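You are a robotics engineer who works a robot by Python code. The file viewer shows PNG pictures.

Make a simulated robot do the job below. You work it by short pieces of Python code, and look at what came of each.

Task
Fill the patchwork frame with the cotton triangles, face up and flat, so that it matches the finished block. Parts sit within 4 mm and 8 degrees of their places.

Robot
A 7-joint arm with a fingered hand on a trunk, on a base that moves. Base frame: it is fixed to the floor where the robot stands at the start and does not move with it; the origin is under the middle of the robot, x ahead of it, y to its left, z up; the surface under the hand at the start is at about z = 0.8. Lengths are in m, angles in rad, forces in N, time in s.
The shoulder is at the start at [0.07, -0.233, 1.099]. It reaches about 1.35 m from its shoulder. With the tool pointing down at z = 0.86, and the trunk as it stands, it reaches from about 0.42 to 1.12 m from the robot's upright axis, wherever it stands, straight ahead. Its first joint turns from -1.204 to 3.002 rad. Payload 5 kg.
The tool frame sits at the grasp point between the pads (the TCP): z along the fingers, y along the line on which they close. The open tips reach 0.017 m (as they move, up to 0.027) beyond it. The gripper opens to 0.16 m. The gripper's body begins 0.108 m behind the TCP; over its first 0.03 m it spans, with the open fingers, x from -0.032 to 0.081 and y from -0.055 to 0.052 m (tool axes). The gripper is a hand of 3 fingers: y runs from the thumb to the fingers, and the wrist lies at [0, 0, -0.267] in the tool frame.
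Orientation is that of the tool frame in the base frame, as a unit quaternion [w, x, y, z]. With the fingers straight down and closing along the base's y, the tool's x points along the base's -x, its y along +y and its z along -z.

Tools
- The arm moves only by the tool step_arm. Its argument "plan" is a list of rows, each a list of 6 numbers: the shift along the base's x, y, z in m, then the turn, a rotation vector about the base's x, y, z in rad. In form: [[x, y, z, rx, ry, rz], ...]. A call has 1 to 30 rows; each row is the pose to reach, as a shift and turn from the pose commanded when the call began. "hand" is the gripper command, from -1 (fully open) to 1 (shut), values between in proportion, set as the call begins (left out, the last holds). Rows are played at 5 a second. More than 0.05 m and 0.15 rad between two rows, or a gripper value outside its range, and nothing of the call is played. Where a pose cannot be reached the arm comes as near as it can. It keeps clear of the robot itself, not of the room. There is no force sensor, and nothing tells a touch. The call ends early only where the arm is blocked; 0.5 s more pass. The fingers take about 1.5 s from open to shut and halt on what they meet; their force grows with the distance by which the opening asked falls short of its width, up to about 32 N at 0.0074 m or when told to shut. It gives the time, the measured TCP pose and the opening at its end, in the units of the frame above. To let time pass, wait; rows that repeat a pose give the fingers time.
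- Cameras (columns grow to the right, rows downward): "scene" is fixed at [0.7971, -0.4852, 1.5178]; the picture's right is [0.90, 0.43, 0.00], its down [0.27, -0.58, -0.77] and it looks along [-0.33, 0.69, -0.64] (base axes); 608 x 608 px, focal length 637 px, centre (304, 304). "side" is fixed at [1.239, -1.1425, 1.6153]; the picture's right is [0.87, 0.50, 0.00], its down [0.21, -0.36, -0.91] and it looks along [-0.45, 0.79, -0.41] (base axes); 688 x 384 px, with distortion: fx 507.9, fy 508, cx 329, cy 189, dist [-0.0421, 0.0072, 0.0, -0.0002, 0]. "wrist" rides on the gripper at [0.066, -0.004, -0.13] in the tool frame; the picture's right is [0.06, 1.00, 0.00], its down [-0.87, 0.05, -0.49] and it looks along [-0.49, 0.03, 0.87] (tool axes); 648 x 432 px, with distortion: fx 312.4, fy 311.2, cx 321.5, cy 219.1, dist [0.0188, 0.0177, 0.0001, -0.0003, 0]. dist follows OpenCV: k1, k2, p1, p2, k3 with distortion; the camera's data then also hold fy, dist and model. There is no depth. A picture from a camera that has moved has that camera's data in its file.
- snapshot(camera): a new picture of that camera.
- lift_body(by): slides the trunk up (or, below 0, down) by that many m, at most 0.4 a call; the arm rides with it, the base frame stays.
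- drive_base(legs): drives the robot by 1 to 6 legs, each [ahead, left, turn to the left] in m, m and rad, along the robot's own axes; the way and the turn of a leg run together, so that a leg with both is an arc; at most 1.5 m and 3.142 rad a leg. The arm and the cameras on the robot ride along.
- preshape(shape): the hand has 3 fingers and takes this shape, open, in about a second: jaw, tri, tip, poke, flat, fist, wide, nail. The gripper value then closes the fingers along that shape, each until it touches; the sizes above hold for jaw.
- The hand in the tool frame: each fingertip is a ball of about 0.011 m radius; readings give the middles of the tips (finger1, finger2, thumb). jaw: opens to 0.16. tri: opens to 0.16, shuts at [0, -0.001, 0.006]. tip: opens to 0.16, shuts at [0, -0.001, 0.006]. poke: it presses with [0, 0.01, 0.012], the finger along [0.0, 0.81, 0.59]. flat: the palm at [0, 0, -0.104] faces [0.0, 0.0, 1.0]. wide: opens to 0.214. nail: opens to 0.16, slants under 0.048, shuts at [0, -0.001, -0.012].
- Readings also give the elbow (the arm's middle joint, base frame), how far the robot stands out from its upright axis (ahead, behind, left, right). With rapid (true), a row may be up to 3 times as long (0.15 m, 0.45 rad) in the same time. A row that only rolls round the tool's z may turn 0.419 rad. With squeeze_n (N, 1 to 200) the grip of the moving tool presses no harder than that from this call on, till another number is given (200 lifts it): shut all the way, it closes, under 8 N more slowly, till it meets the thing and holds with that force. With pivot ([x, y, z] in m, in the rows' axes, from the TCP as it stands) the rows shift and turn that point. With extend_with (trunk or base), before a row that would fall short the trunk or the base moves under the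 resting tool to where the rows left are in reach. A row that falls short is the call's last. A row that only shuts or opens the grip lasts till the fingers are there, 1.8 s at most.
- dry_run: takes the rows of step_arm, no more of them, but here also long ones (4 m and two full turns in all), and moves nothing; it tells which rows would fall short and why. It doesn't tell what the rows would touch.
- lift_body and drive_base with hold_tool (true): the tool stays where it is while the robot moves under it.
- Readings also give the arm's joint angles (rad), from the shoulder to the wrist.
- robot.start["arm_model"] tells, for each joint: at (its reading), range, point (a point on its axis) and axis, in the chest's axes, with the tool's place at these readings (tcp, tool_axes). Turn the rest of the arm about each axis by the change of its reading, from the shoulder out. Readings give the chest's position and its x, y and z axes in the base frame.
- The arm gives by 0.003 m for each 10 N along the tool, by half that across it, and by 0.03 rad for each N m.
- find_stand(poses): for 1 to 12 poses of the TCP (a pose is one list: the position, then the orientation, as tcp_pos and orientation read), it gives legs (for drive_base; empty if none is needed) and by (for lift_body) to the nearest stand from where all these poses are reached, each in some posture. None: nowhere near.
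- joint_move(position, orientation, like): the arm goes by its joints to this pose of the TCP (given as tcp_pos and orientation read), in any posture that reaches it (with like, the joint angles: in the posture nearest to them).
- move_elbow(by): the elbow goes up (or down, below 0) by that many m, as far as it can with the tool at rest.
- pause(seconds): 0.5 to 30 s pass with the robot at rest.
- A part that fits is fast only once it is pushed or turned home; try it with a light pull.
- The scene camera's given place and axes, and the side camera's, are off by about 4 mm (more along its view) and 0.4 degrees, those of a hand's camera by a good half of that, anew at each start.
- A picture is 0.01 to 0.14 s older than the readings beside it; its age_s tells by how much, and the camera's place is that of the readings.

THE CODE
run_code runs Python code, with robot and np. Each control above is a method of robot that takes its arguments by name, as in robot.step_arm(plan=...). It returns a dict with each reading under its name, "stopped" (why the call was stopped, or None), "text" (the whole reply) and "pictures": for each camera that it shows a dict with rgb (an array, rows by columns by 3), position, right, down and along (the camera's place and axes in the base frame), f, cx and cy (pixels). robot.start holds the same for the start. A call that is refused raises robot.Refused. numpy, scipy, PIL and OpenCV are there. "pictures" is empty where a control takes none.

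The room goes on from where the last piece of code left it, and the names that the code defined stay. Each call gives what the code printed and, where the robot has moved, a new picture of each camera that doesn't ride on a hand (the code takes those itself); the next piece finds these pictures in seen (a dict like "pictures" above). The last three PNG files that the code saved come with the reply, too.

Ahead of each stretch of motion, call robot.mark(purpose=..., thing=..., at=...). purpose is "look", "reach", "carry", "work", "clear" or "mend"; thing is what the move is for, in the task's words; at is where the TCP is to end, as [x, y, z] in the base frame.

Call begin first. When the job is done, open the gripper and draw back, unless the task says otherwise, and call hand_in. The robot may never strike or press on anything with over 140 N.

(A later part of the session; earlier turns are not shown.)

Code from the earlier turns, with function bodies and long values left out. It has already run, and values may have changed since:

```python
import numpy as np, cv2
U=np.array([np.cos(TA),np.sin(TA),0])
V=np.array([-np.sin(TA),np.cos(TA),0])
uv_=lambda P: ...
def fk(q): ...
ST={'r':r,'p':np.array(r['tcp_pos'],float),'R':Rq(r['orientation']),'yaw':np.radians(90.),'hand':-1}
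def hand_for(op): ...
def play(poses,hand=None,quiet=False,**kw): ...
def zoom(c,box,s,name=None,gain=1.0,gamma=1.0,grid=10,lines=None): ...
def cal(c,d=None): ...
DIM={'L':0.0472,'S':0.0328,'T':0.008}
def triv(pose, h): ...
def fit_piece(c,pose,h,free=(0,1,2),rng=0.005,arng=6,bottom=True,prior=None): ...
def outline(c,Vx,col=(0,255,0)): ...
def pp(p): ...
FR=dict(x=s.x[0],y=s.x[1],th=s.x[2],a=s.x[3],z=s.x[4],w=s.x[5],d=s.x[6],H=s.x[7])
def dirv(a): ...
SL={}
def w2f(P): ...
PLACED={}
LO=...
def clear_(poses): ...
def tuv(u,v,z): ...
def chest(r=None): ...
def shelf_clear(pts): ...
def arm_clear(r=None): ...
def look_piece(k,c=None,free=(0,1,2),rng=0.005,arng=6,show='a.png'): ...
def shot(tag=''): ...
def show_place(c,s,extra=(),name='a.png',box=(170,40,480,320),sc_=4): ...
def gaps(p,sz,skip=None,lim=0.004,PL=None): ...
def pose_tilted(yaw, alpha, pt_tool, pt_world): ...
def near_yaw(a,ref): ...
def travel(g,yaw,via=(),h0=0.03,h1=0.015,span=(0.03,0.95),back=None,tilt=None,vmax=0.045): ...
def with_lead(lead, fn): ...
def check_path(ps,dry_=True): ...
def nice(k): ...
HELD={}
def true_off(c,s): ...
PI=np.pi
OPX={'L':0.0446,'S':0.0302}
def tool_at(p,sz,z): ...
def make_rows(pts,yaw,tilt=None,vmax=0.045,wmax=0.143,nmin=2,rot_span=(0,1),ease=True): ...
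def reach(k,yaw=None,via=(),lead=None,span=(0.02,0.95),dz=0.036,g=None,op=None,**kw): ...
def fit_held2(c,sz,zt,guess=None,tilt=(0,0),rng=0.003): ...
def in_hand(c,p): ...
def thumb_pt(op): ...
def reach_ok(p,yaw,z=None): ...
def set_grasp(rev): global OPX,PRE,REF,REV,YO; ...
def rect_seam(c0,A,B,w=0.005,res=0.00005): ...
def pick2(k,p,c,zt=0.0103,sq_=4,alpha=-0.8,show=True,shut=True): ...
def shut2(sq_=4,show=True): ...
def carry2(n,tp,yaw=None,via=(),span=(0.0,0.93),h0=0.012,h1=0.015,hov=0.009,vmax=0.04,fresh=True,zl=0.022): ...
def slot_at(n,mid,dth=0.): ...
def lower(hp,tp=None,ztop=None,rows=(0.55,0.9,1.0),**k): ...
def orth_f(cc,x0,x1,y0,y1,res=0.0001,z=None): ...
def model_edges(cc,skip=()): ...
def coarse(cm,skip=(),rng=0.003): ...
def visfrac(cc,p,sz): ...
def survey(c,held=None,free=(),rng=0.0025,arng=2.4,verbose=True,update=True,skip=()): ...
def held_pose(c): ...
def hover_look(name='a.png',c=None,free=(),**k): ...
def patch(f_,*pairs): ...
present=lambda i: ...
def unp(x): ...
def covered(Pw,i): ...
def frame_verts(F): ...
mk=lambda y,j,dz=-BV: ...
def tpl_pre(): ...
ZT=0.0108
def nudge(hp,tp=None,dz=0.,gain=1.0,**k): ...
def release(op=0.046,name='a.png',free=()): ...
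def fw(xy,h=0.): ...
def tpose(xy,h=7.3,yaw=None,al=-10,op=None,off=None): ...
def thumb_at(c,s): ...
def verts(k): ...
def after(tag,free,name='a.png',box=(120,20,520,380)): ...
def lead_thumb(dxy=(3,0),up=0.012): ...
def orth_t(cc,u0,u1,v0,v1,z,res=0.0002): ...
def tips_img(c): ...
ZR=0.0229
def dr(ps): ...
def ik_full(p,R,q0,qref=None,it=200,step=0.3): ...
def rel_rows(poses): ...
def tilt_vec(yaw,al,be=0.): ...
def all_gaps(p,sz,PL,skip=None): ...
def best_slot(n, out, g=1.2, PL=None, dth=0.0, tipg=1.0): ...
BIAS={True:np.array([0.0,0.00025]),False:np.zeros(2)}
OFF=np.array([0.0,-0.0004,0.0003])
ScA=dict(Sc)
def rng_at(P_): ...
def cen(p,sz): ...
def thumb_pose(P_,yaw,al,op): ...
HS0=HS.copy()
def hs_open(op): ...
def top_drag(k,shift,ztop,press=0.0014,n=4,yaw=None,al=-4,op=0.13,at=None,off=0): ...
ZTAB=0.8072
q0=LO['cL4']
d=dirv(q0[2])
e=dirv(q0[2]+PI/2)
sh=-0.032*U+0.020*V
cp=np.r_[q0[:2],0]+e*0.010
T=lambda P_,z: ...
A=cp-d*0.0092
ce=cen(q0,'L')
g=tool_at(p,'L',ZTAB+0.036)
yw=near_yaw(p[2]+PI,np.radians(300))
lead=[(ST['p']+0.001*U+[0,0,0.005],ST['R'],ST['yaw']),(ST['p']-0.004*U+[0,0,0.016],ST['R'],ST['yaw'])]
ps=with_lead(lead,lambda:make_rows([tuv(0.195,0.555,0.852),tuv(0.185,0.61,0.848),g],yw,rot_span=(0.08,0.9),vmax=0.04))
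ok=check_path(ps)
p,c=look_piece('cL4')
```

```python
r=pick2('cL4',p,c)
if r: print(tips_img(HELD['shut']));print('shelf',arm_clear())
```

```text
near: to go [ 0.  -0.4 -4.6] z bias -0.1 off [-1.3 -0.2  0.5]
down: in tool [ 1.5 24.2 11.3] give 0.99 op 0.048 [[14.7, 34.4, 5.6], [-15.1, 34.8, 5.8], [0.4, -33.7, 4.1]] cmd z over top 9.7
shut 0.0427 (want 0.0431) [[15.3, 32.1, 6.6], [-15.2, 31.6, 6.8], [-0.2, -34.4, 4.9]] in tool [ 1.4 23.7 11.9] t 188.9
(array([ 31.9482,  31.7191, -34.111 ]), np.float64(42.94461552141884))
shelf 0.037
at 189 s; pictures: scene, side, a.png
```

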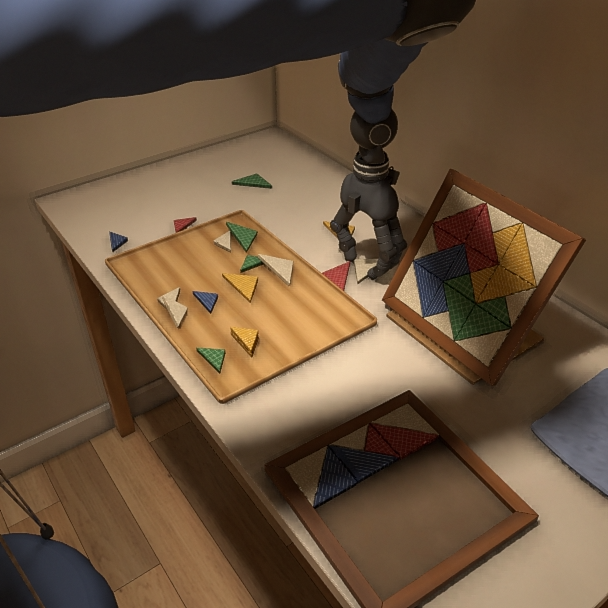

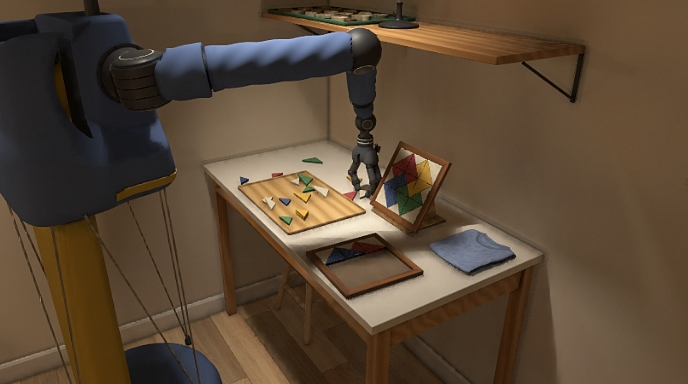

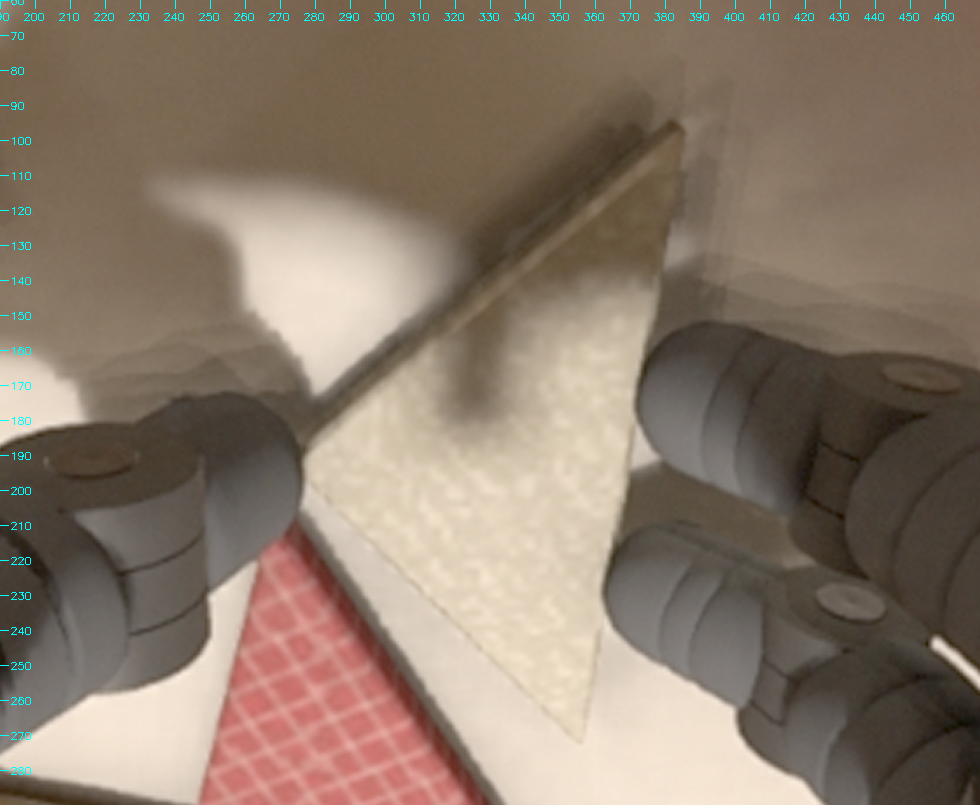

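```python
def shelf_path(ps):
    b,Rb=chest();q=np.array(ST['r']['joint angles']);o=[]
    for p_,R_,_ in ps:
        q=ik_full(p_,R_,q,None,5);o.append(shelf_clear(fk(q)[2]@Rb.T+b))
    return round(min(o),3)
patch(check_path,("'zmax %.3f'%z.max())","'zmax %.3f'%z.max(),'shelf',shelf_path(ps))"),("min(clear_(ps))>0.012","min(clear_(ps))>0.012 and shelf_path(ps)>0.018"))
tp=best_slot('cTR',(1,1),1.8)
HELD['zt']=ZT
via=[tuv(0.19,0.50,0.845),tuv(0.16,0.38,0.86),tuv(0.35,0.36,0.865)]
g=tool_at(tp,'L',FR['z']+ZR+0.008);lead=[(ST['p']+[0,0,0.022],ST['R'],ST['yaw'])]
ps=with_lead(lead,lambda:travel(g,np.radians(192.6),via,0.006,0.02,(0.08,0.93),vmax=0.04));print(check_path(ps))
print([tuple(np.round(uv_(q[0])*1e3).astype(int)) for q in ps][::2])
```

```text
cTR target off nominal [-1.22 -1.22] {'rimR': 1.8, 'rimT': 1.8}
rows 25 block/wall clear [0.019, 0.139] z [0.839 0.842 0.844 0.86  0.85  0.845] zmax 0.860 shelf 0.029
True
[(np.int64(220), np.int64(622), np.int64(839)), (np.int64(212), np.int64(582), np.int64(844)), (np.int64(213), np.int64(519), np.int64(849)), (np.int64(238), np.int64(464), np.int64(853)), (np.int64(287), np.int64(429), np.int64(857)), (np.int64(344), np.int64(409), np.int64(859)), (np.int64(404), np.int64(399), np.int64(860)), (np.int64(465), np.int64(394), np.int64(860)), (np.int64(526), np.int64(394), np.int64(860)), (np.int64(587), np.int64(396), np.int64(858)), (np.int64(647), np.int64(401), np.int64(855)), (np.int64(695), np.int64(406), np.int64(850)), (np.int64(709), np.int64(407), np.int64(845))]
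at 189 s; pictures: scene, side
```

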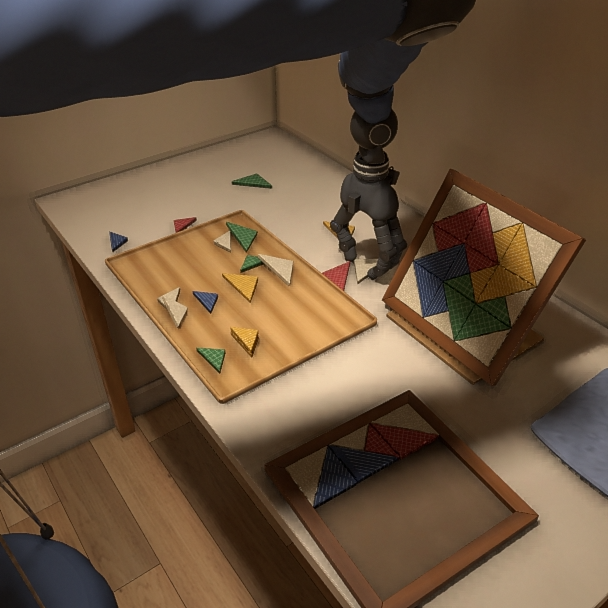

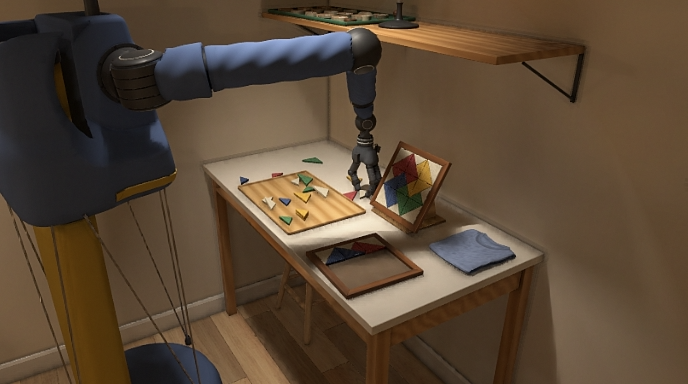

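```python
if carry2('cTR',tp,yaw=np.radians(192.5),via=via,span=(0.08,0.93),h0=0.006,h1=0.02,hov=0.008):
    c,s,hp=hover_look()
```

```text
lift opening 0.0428 creep (array([-0.04,  0.11,  0.01]), -0.18)
yaw 343 -> 192
rows 24 block/wall clear [0.023, 0.152] z [0.842 0.844 0.846 0.86  0.85  0.845] zmax 0.860 shelf 0.03
t 195.4 tcp [0.8181, 0.0258, 0.8458] err mm [ 0.6 -0.9  1. ] mrad [ 0. -1. -3.] open 0.0428 q [ 1.74  1.47 -2.07  1.75 -1.24 -0.04 -0.26] elb [0.85 0.03 1.35] 
view [-1.7 -0.5 -0.6] [ 0.9 -1.   2.5] rms 0.65 seen 1 | 
held ncc 0.70 in tool [ 1.7 23.7] edge-tex [-0.5 -0.4] gaps {'rimR': 2.52, 'rimT': 2.51} | off target (frame x,y) [-1.04 -1.03] -0.56° top over rim 20.4 cmd z 0.8448
at 195 s; pictures: scene, side, a.png
```

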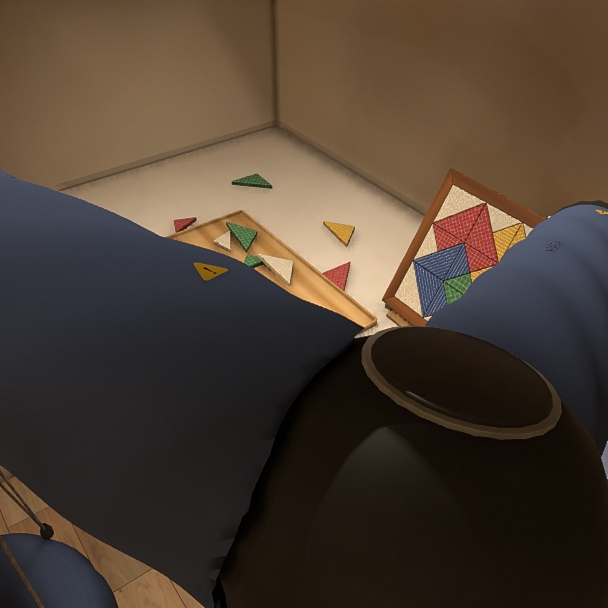

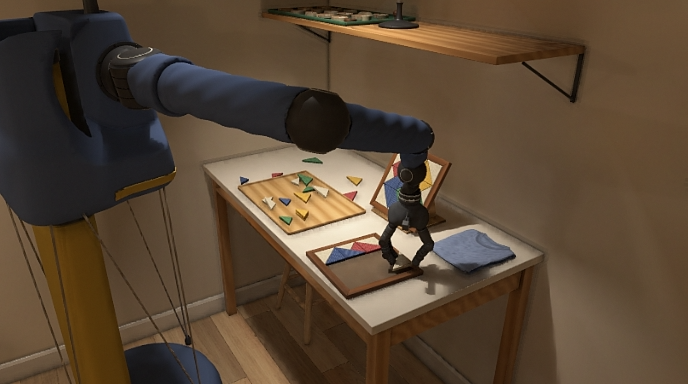

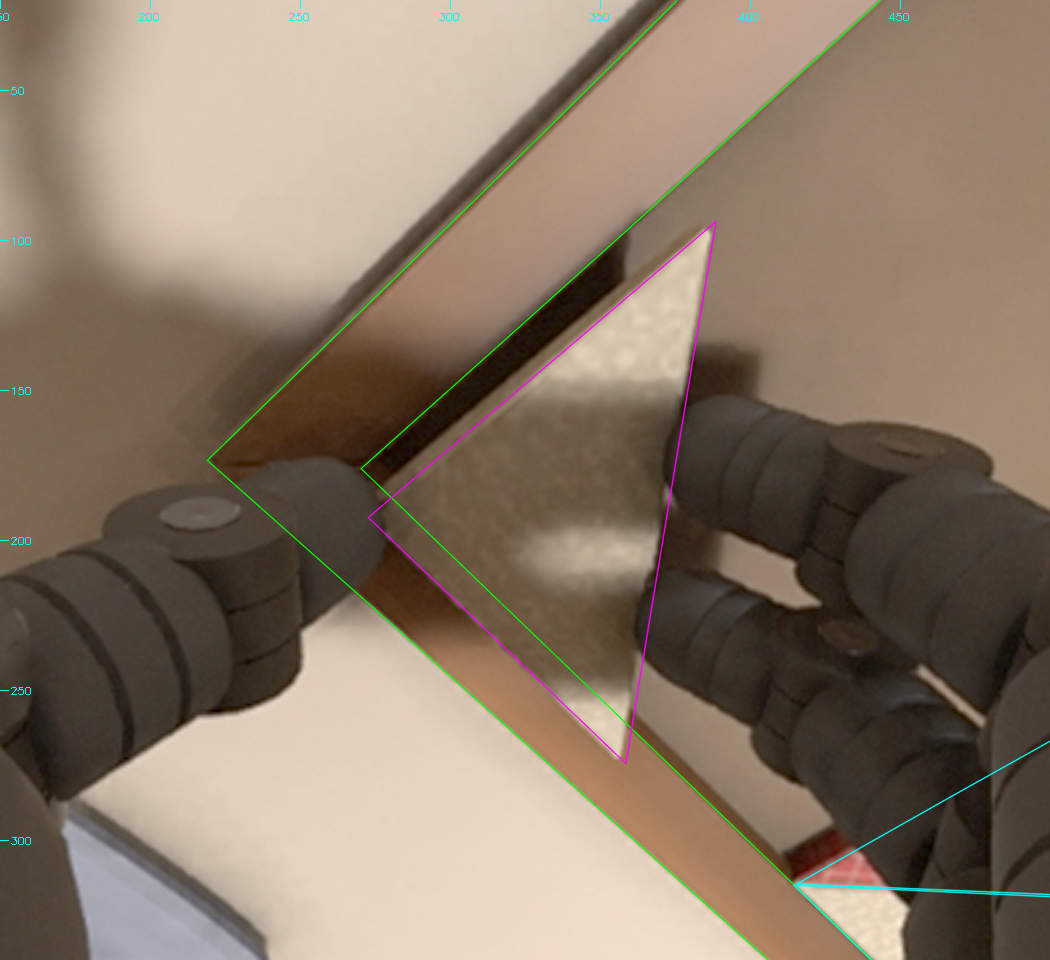

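```python
c,s,hp=lower(hp,ztop=0.011,name=None)
if min(gaps(hp,'L',PL=s['loc'],lim=0.01).values())>0.9:
    c,s=release(op=0.054);print(verts('cTR'),np.round(true_off(c,s)*1e3,1))
```

```text
opening 0.0428 t 196.3
view [-0.7 -1.3  0.3] [ 1.  -0.1  2.8] rms 0.64 seen 1 | 
held ncc 0.71 in tool [ 1.7 23.7] edge-tex [-0.4 -0.5] gaps {'rimR': 2.06, 'rimT': 2.73} | off target (frame x,y) [-0.34 -1.01] -0.14° top over rim 11.5 cmd z 0.8354
view [-0.7 -0.8 -0. ] [0.7 0.5 0.9] rms 0.69 seen 2 | *cTR moved(-0.6,1.3,-0.3°) v1.00 n0.69
   cTR off nominal [-2.1 -1. ] -0.4° {'rimR': 2.54, 'rimT': 1.21}
opening 0.0531 t 197.3 landed - aimed (tool x,y) [-1.34 -0.53] -0.27° ncc 0.69 | 6dof ncc 0.70 corner heights [ 0.  -0.1  0.1]
[[102.6, 103.4], [34.1, 103.9], [102.1, 35.0]] [-2.1  0.6  0.3]
at 197 s; pictures: scene, side, a.png
```

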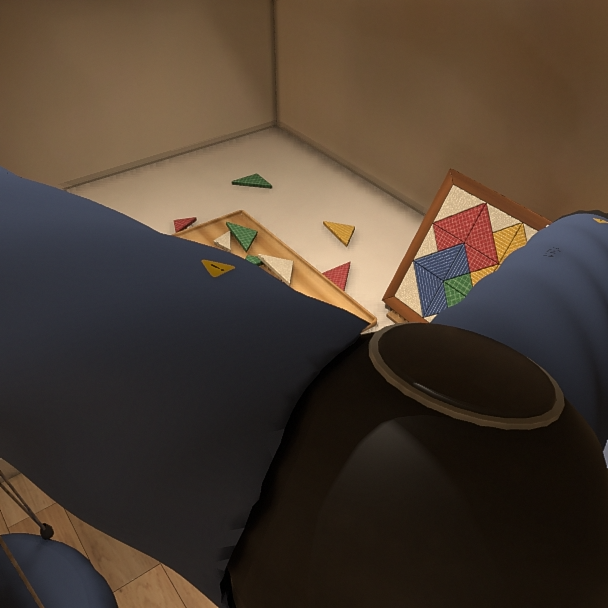

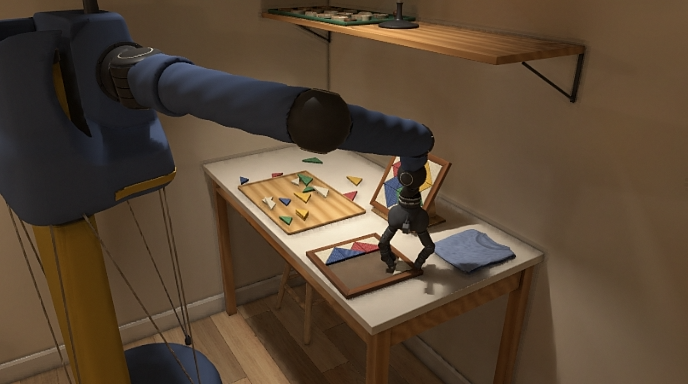

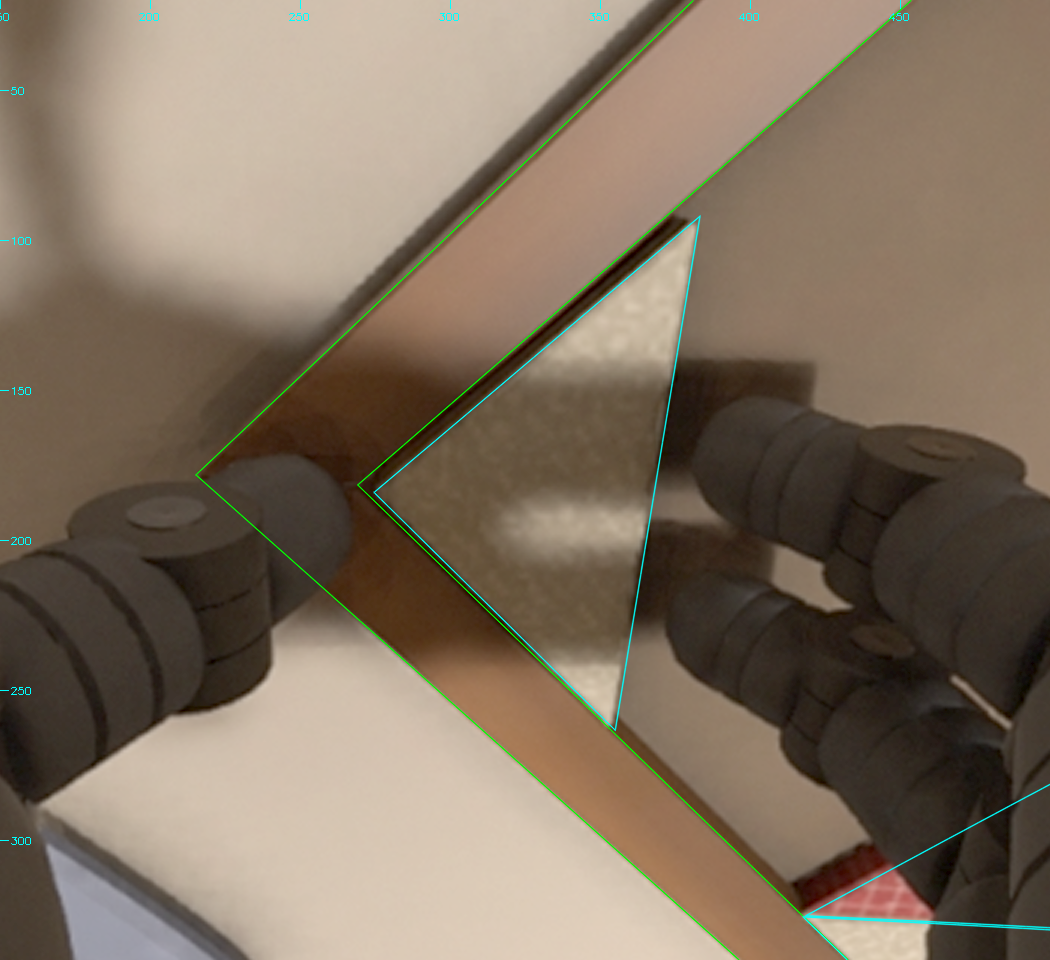

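```python
def fing_pt(op,x=0.): return np.array([0.0008+x,op/2+0.0107,0.0062])
def fpose(xy,h=6.8,yaw=None,al=8.5,op=None,off=None):
    op=ST['op'] if op is None else op
    return pose_tilted(ST['yaw'] if yaw is None else yaw,np.radians(al),fing_pt(op),fw(xy,h)-(OFF if off is None else off))
def fing_at(c,s):
    cc=s['cs'][0];t=c['tcp']+(np.array(cc['position'])-cal(c)['position'])+c['Rt']@fing_pt(ST['op']);return np.r_[w2f(t)*1e3,(t[2]-FR['z'])*1e3].round(1)
patch(after,("'thumb',thumb_at(c,s),","'thumb',thumb_at(c,s),'fingers',fing_at(c,s),"))
ST['op']=0.054;OFF=true_off(c,s)*0.7;print(fing_at(c,s))
dd=np.array([1,1])/np.sqrt(2);m0=w2f(PLACED['cTR'][:2])*1e3;m1=dd*(FR['a']*1e3*np.sqrt(2)-48.4);mv=m1-m0;e1=m1-dd*7.9+mv/np.linalg.norm(mv)*1.0
robot.mark(purpose='work',thing='large cream triangle: push it home into the corner',at=[float(x) for x in fpose(e1)[0]])
ps=[fpose(m0-dd*12.5,12,al=4),fpose(m0-dd*11.5,7.2),fpose(m0-dd*8.2),fpose(m0-dd*7.9+mv*0.7),fpose(e1)]
r=play(ps,quiet=True)
c,s=after('push cTR',('cTR',))
```

```text
[58.1 59.6 16. ]
view [-0.5  0.1 -0. ] [ 0.6  0.5 -0. ] rms 1.02 seen 1 | *cTR moved(2.8,0.9,0.9°) v0.87 n0.82
   cTR off nominal [ 0.7 -0. ] 0.4° {'rimR': -0.47, 'rimT': 0.42}
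thumb [117.7 119.4  18.7] fingers [64.7 65.8  6.2] off [-2.6  1.  -0.3] [[14.6, 38.1, 7.3], [-14.2, 38.1, 6.9], [-0.1, -39.4, 5.9]] t 198.6
   cTR [[105.1, 104.7], [36.6, 104.2], [105.6, 36.3]]
at 199 s; pictures: scene, side, a.png
```

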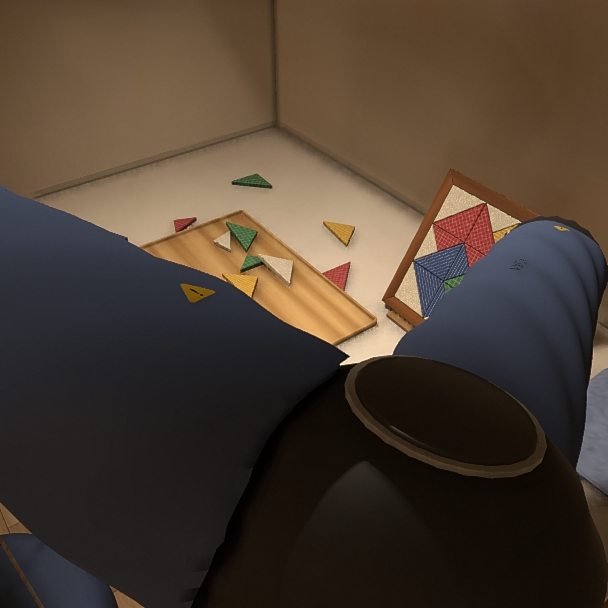

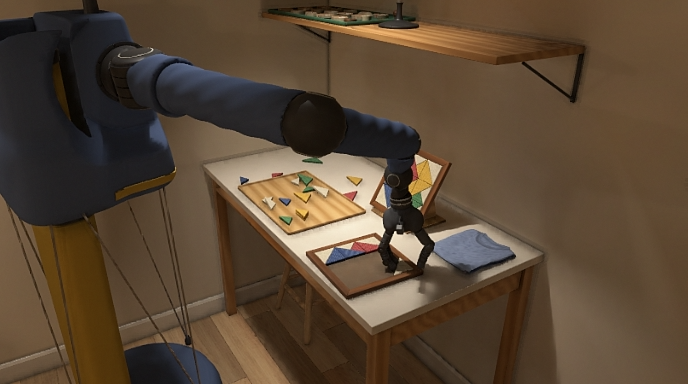

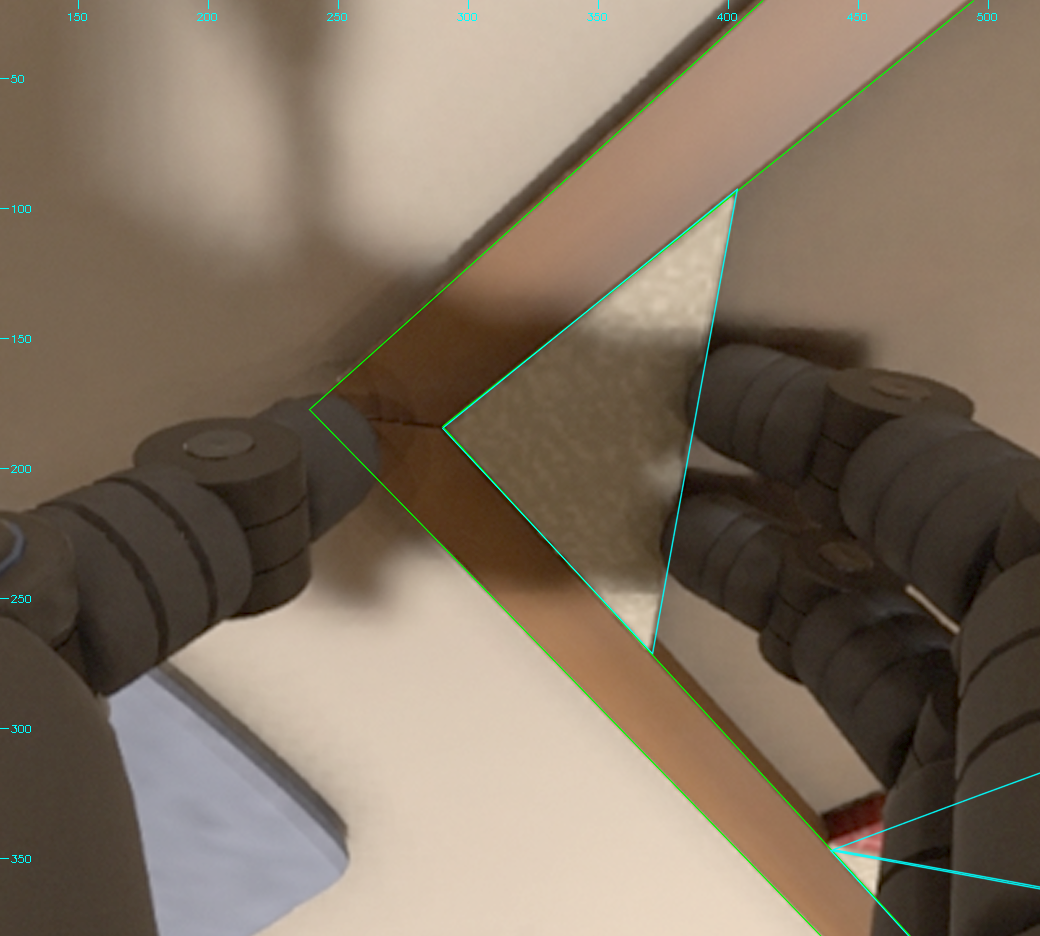

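```python
def lead_back(dxy,up=0.012): return lead_thumb(dxy,up)
p_,inf=fit_piece(ScA,np.r_[LO['yL2'][:3],ZTAB,0,0],DIM['L'],rng=0.012,arng=9);print(pp(LO['yL2']),pp(p_),inf['n'],inf['rms'])
p_[:2]+=[0.002,0];LO['yL2']=p_
set_grasp(False)
ok=reach('yL2',lead=lead_back((-2,-2)),via=[tuv(0.30,0.36,0.87),tuv(0.10,0.36,0.87),tuv(0.10,0.50,0.86)],h0=0.02,h1=0.01)
if ok: p,c=look_piece('yL2',rng=0.007)
```

```text
[0.3994 0.5212 57.5 deg z 0.8082 tilt 0.0 0.0] [0.3891 0.5230 53.1 deg z 0.8072 tilt 0.0 0.0] [8, 11, 8] 0.22
yaw 193 -> 53
rows 24 block/wall clear [0.112, 0.105] z [0.835 0.844 0.85  0.866 0.848 0.843] zmax 0.866 shelf 0.062
t 203.8 tcp [0.4028, 0.5369, 0.8448] err mm [-0.1 -0.5  1.6] mrad [-1.  3. -6.] open 0.0413 q [ 1.58  0.41 -1.92  1.26 -1.24  0.1   2.78] elb [0.41 0.4  1.34] 
shelf 0.046
yL2 [0.3911 0.5230 53.1 deg z 0.8072 tilt 0.0 0.0] -> [0.3911 0.5245 53.0 deg z 0.8072 tilt 0.0 0.0] [6, 11, 7] 0.19 [-0.06, -0.06, -0.06]
at 204 s; pictures: scene, side, a.png
```

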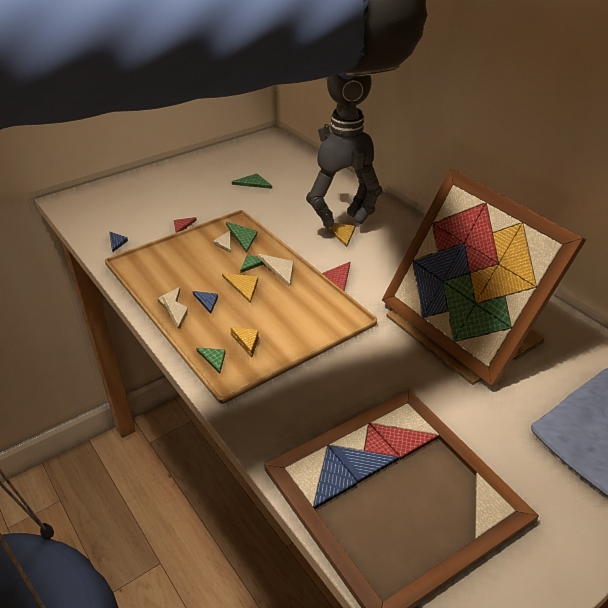

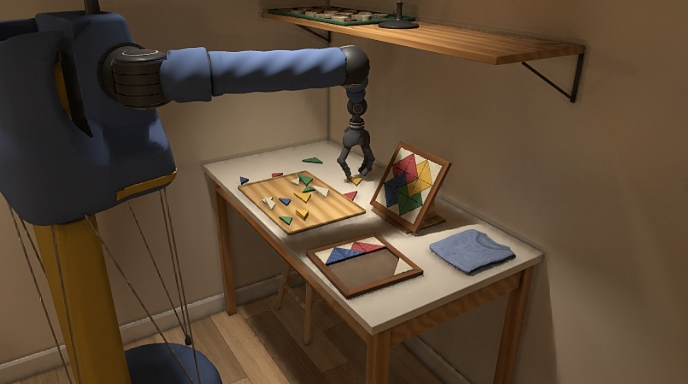

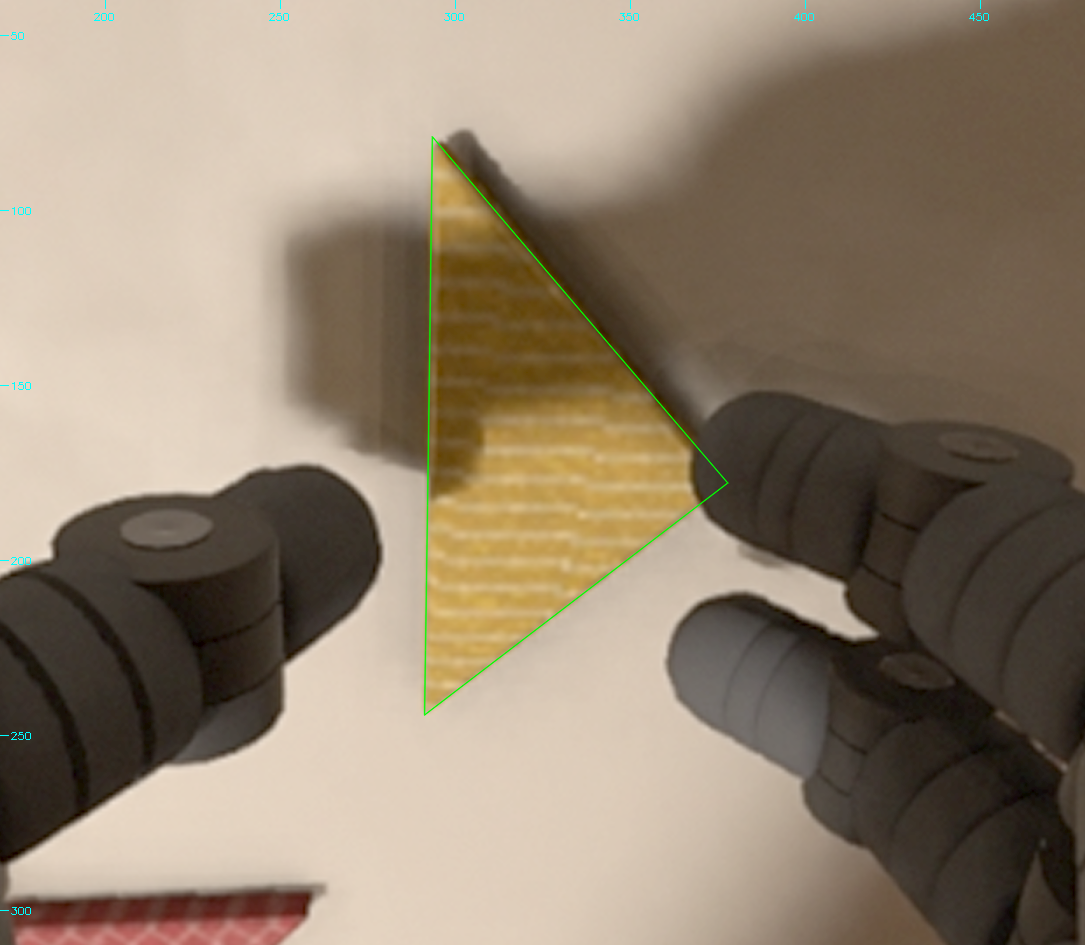

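```python
r=pick2('yL2',p,c)
if r: print(tips_img(HELD['shut']),np.round(in_hand(HELD['shut'],fit_held2(HELD['shut'],'L',0.0115)[0])*1e3,1))
```

```text
near: to go [ 1.   0.4 -4.9] z bias -0.3 off [-0.7 -0.7  1. ]
down: in tool [  1.3 -19.2  11.5] give 1.45 op 0.0376 [[15.2, 28.3, 6.5], [-14.7, 29.1, 5.6], [0.0, -30.9, 5.5]] cmd z over top 9.0
shut 0.0326 (want 0.0324) [[15.2, 24.9, 5.6], [-14.7, 24.6, 6.8], [-0.1, -30.4, 5.4]] in tool [  1.4 -20.3  11.6] t 206.6
(array([ 25.6325,  25.28  , -30.4035]), np.float64(32.85978124615637)) [  1.7 -20.4  11.5  -3.8]
at 207 s; pictures: scene, side, a.png
```

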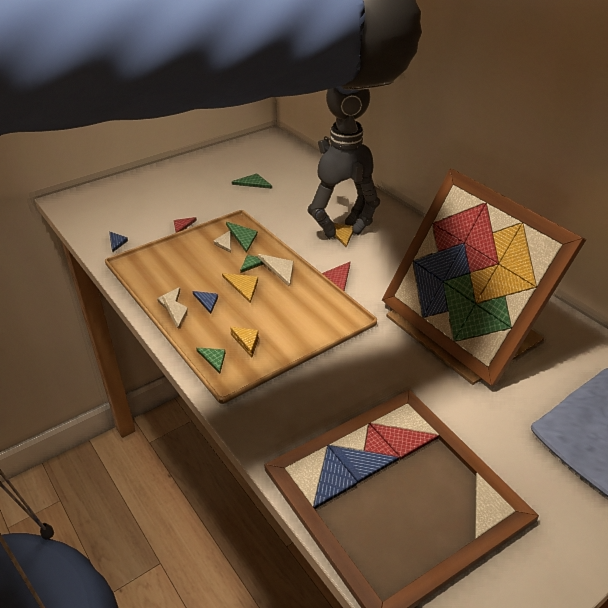

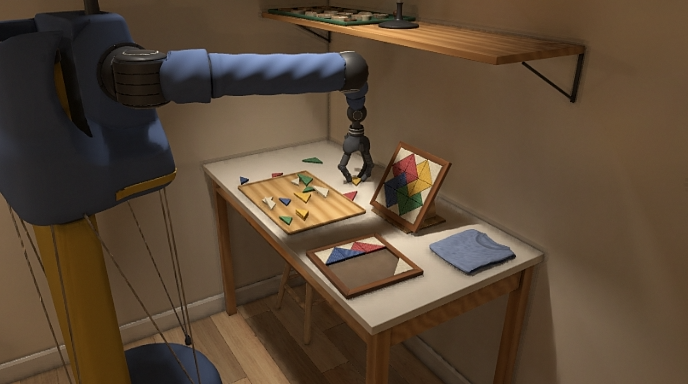

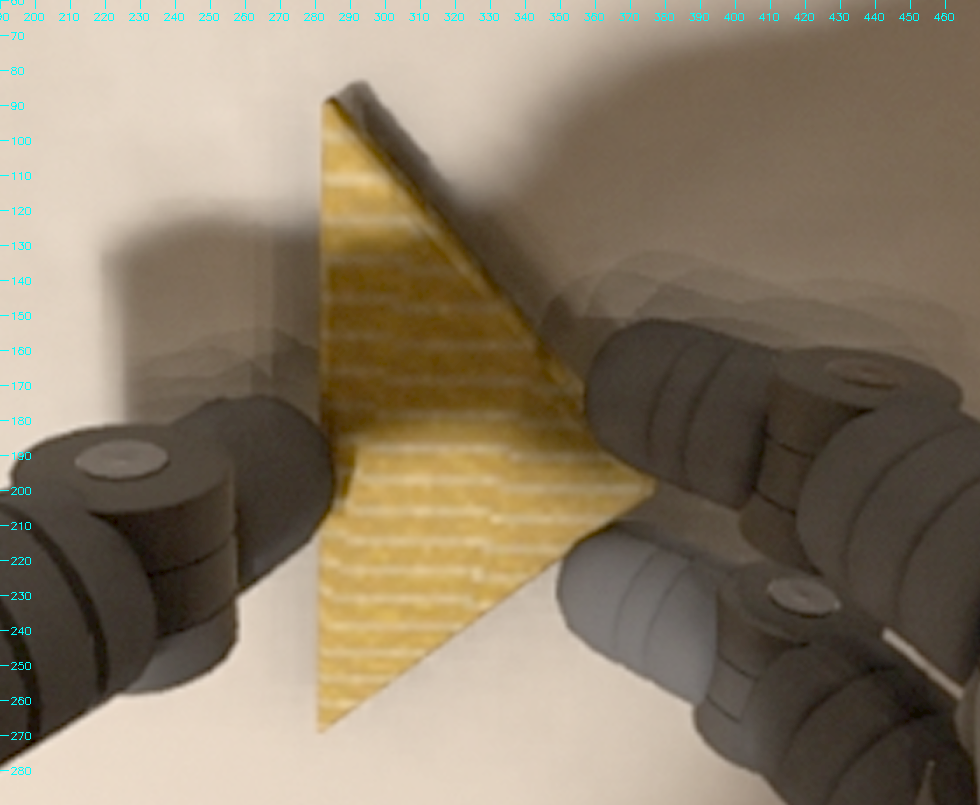

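```python
tp=best_slot('yTR',(1,1),1.7);HELD['zt']=ZT
via=[tuv(0.11,0.58,0.862),tuv(0.12,0.36,0.868),tuv(0.33,0.35,0.865)]
if carry2('yTR',tp,via=via,span=(0.03,0.93),h0=0.015,h1=0.02,hov=0.008):
    c,s,hp=hover_look()
```

```text
yTR target off nominal [-0.46 -0.46] {'rimR': 2.81, 'rimT': 2.81, 'cTR': 1.7}
lift opening 0.0316 creep (array([0.08, 0.43, 0.2 ]), -0.0)
yaw 53 -> 192
rows 22 block/wall clear [0.115, 0.114] z [0.846 0.851 0.855 0.863 0.851 0.845] zmax 0.864 shelf 0.05
t 213.0 tcp [0.7771, 0.0176, 0.8451] err mm [ 0.7 -0.1  0.3] mrad [-4. -3.  1.] open 0.0311 q [ 1.75  1.49 -2.09  1.85 -1.24 -0.08 -0.18] elb [0.86 0.02 1.35] 
view [-0.6  0.2 -0.4] [-0.7  1.8  0.7] rms 0.57 seen 3 | cTL moved(0.6,0.1,-0.0°) v0.55 n0.90; bBL moved(0.5,0.0,-0.2°) v0.82 n0.90
held ncc 0.78 in tool [  1.6 -19.9] edge-tex [0.3 0.4] gaps {'rimR': 2.11, 'rimT': 3.46, 'cTR': 1.08} | off target (frame x,y) [ 0.84 -0.79] -0.24° top over rim 19.5 cmd z 0.8448
at 213 s; pictures: scene, side, a.png
```

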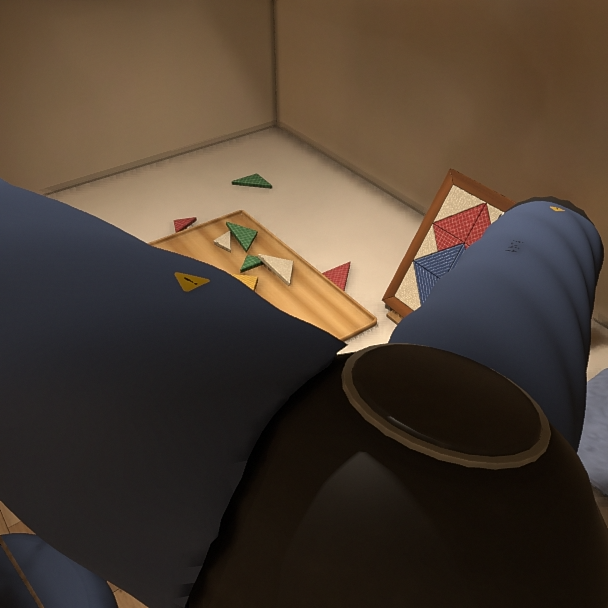

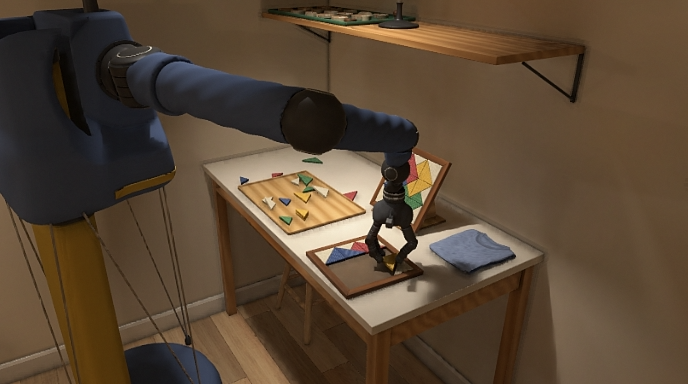

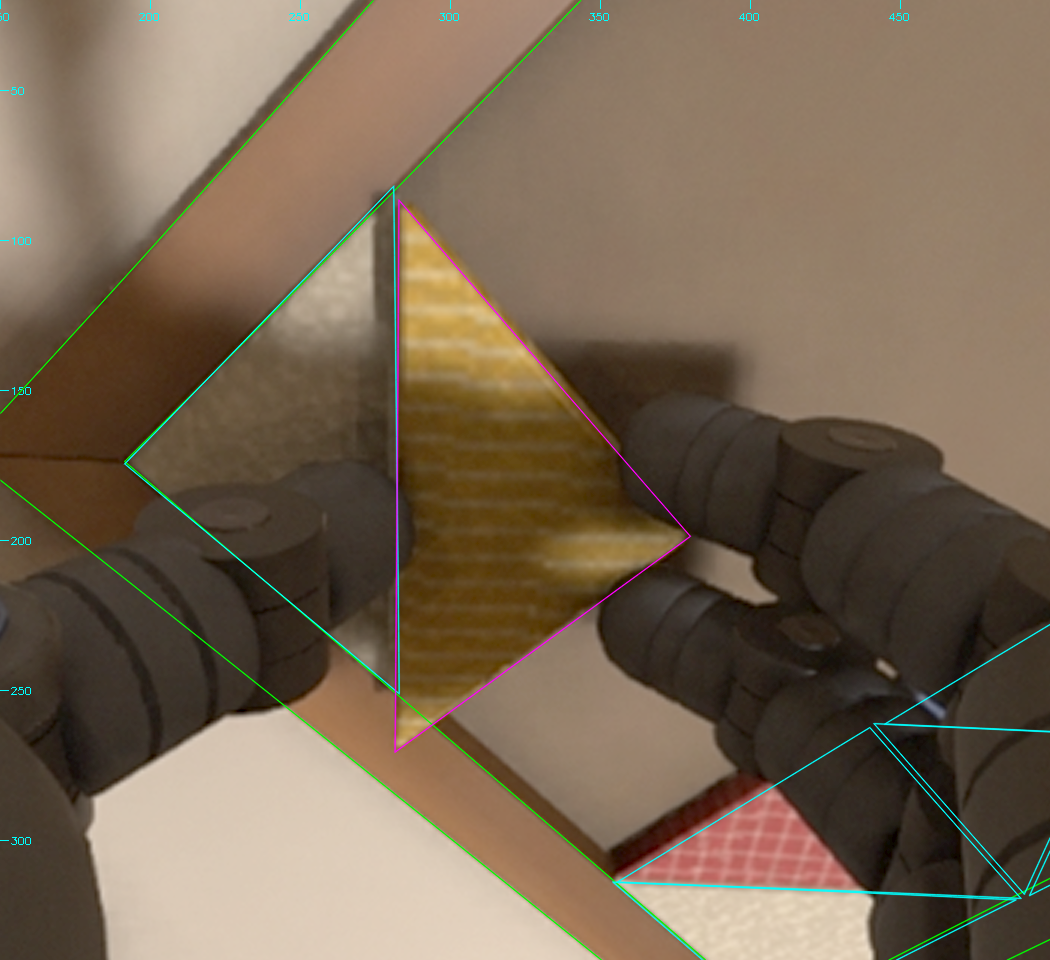

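```python
def set_down(gmin=1.0,ztop=0.0118,op=None,tries=2,gmax=None):
    c,s,hp=lower(HELD['hp'],ztop=ztop,name=None);sz=HELD['sz']
    for i in range(tries+1):
        gp=gaps(hp,sz,PL=s['loc'],lim=0.01);dd=np.linalg.norm(hp[:2]-HELD['tp'][:2])*1e3
        if min(gp.values())>gmin and (gmax is None or dd<gmax):
            ST['op']=op or OPX[sz]+0.011;return release(op=ST['op'])
        if i<tries: c,s,hp=nudge(hp,dz=float(np.clip(FR['z']+ztop-hp[3],-0.001,0.001))*0.6,name=None)
    show_place(c,s,[(hp,sz)],'a.png',box=(150,20,500,340),sc_=3);print('NOT RELEASED');return c,s
patch(release,("    DROPS.append","    h2=recam(hp,HELD['s']['cs'][0],s['cs'][0]);d=toolR(ST['yaw']).T@np.r_[cen(PLACED[n],sz)[:2]-cen(h2,sz)[:2],0];print('  same camera:',np.round(d[:2]*1e3,2),verts(n),'off',np.round(true_off(c,s)*1e3,1))\n    DROPS.append"))
c,s=set_down(op=0.046)
```

```text
opening 0.0311 t 214.1
view [ 0.4 -1.2 -0.6] [-1.5  1.4  0.4] rms 0.54 seen 3 | cTL moved(0.5,0.1,0.0°) v0.53 n0.91
held ncc 0.78 in tool [  1.6 -19.9] edge-tex [0.1 0.2] gaps {'rimR': 3.68, 'rimT': 2.67, 'cTR': 2.0} | off target (frame x,y) [-0.74  0.01] -0.22° top over rim 12.2 cmd z 0.8371
view [ 0.5 -1.1 -0.5] [-1.5  1.9  0.3] rms 0.52 seen 5 | rTL moved(0.5,0.3,-0.3°) v0.28 n0.92; *yTR moved(0.0,0.7,1.2°) v1.00 n0.75
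   yTR off nominal [-1.2  0.3] 0.9° {'rimR': 3.2, 'rimT': 2.4, 'cTR': 1.52}
opening 0.045 t 215.2 landed - aimed (tool x,y) [-0.49 -0.54] 1.17° ncc 0.75 | 6dof ncc 0.75 corner heights [-0.1  0.  -0.1]
  same camera: [-0.4 -0.5] [[34.6, 35.4], [103.1, 36.5], [33.5, 103.8]] off [-1.3 -0.1  0. ]
at 215 s; pictures: scene, side, a.png
```

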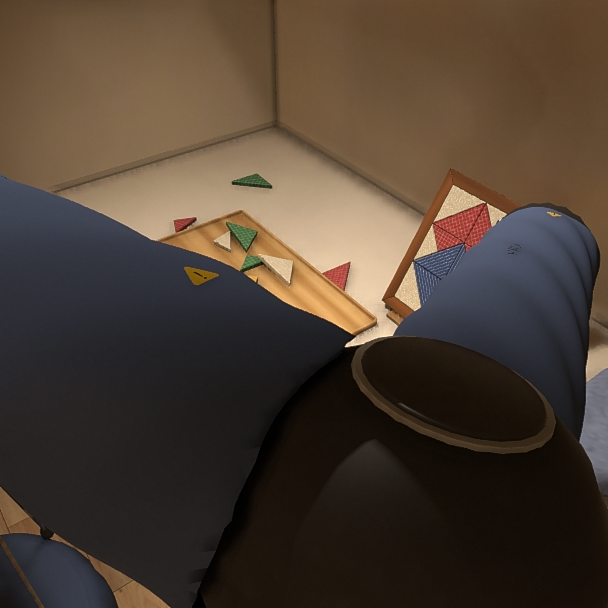

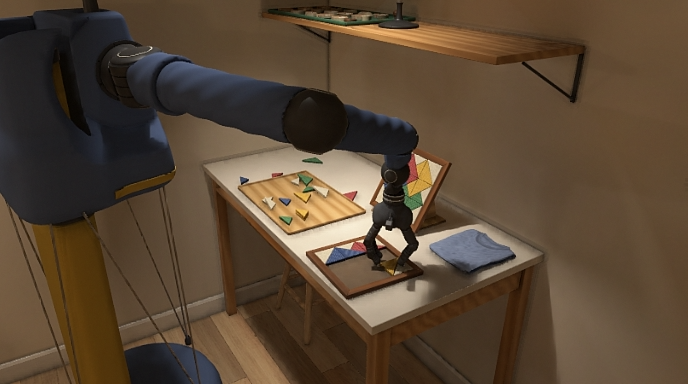

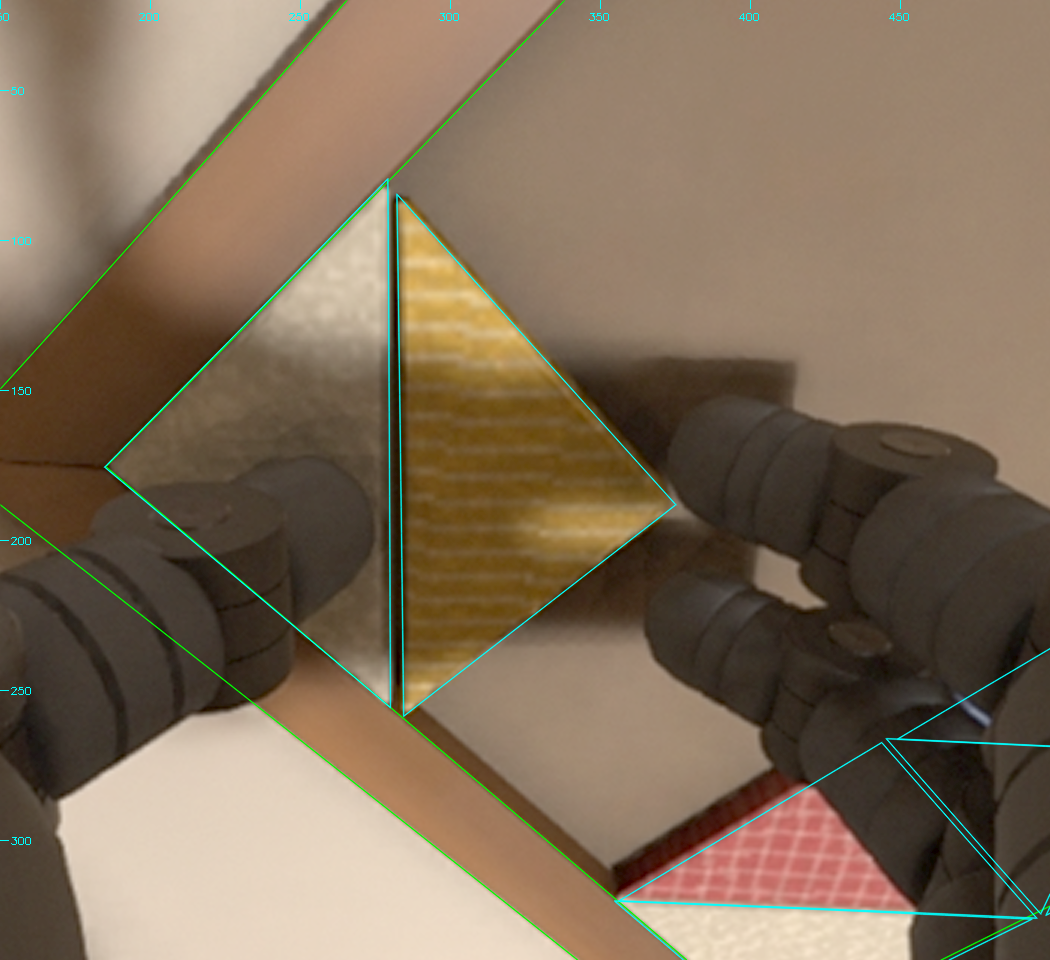

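```python
BIAS[False]=np.array([0,-0.0004])
def push_astride(n,home,over=1.0,free=()):
    global OFF
    c,s=HELD['rel'],HELD['s_rel'];OFF=true_off(c,s)*0.8;sz=SL[n]['sz']
    a0=np.array(verts(n)[0]);dd=(w2f(PLACED[n][:2])*1e3-a0);dd/=np.linalg.norm(dd);home=np.array(home,float);mv=home-a0;b=dd*3.8
    e1=home+b+mv/np.linalg.norm(mv)*over
    robot.mark(purpose='work',thing=nice(HELD['k'])+': push it home',at=[float(x) for x in fpose(e1)[0]])
    play([fpose(a0+b-dd*5.5,12,al=4),fpose(a0+b-dd*4.2,7.2),fpose(a0+b-dd*0.4),fpose(a0+b+mv*0.7),fpose(e1)],quiet=True)
    return after('push '+n,(n,)+tuple(free))
patch(release,("HELD['rel']=c","HELD['rel']=c;HELD['s_rel']=s"));HELD['s_rel']=s
c,s=push_astride('yTR',(36.7,36.5))
```

```text
view [-1.2  0.5 -0.8] [-2.   3.5 -1.3] rms 0.53 seen 3 | *yTR moved(2.1,1.2,-0.6°) v0.90 n0.83
   yTR off nominal [0.9 1.5] 0.3° {'rimR': 1.38, 'rimT': 0.93, 'cTR': -0.48}
thumb [87.7 88.  17.8] fingers [39.9 40.4  6.5] off [-0.8  0.5 -0.3] [[14.9, 33.7, 5.6], [-15.1, 35.1, 7.0], [0.7, -35.9, 5.2]] t 216.7
   yTR [[36.4, 36.9], [104.9, 37.2], [36.1, 105.3]]
at 217 s; pictures: scene, side, a.png
```

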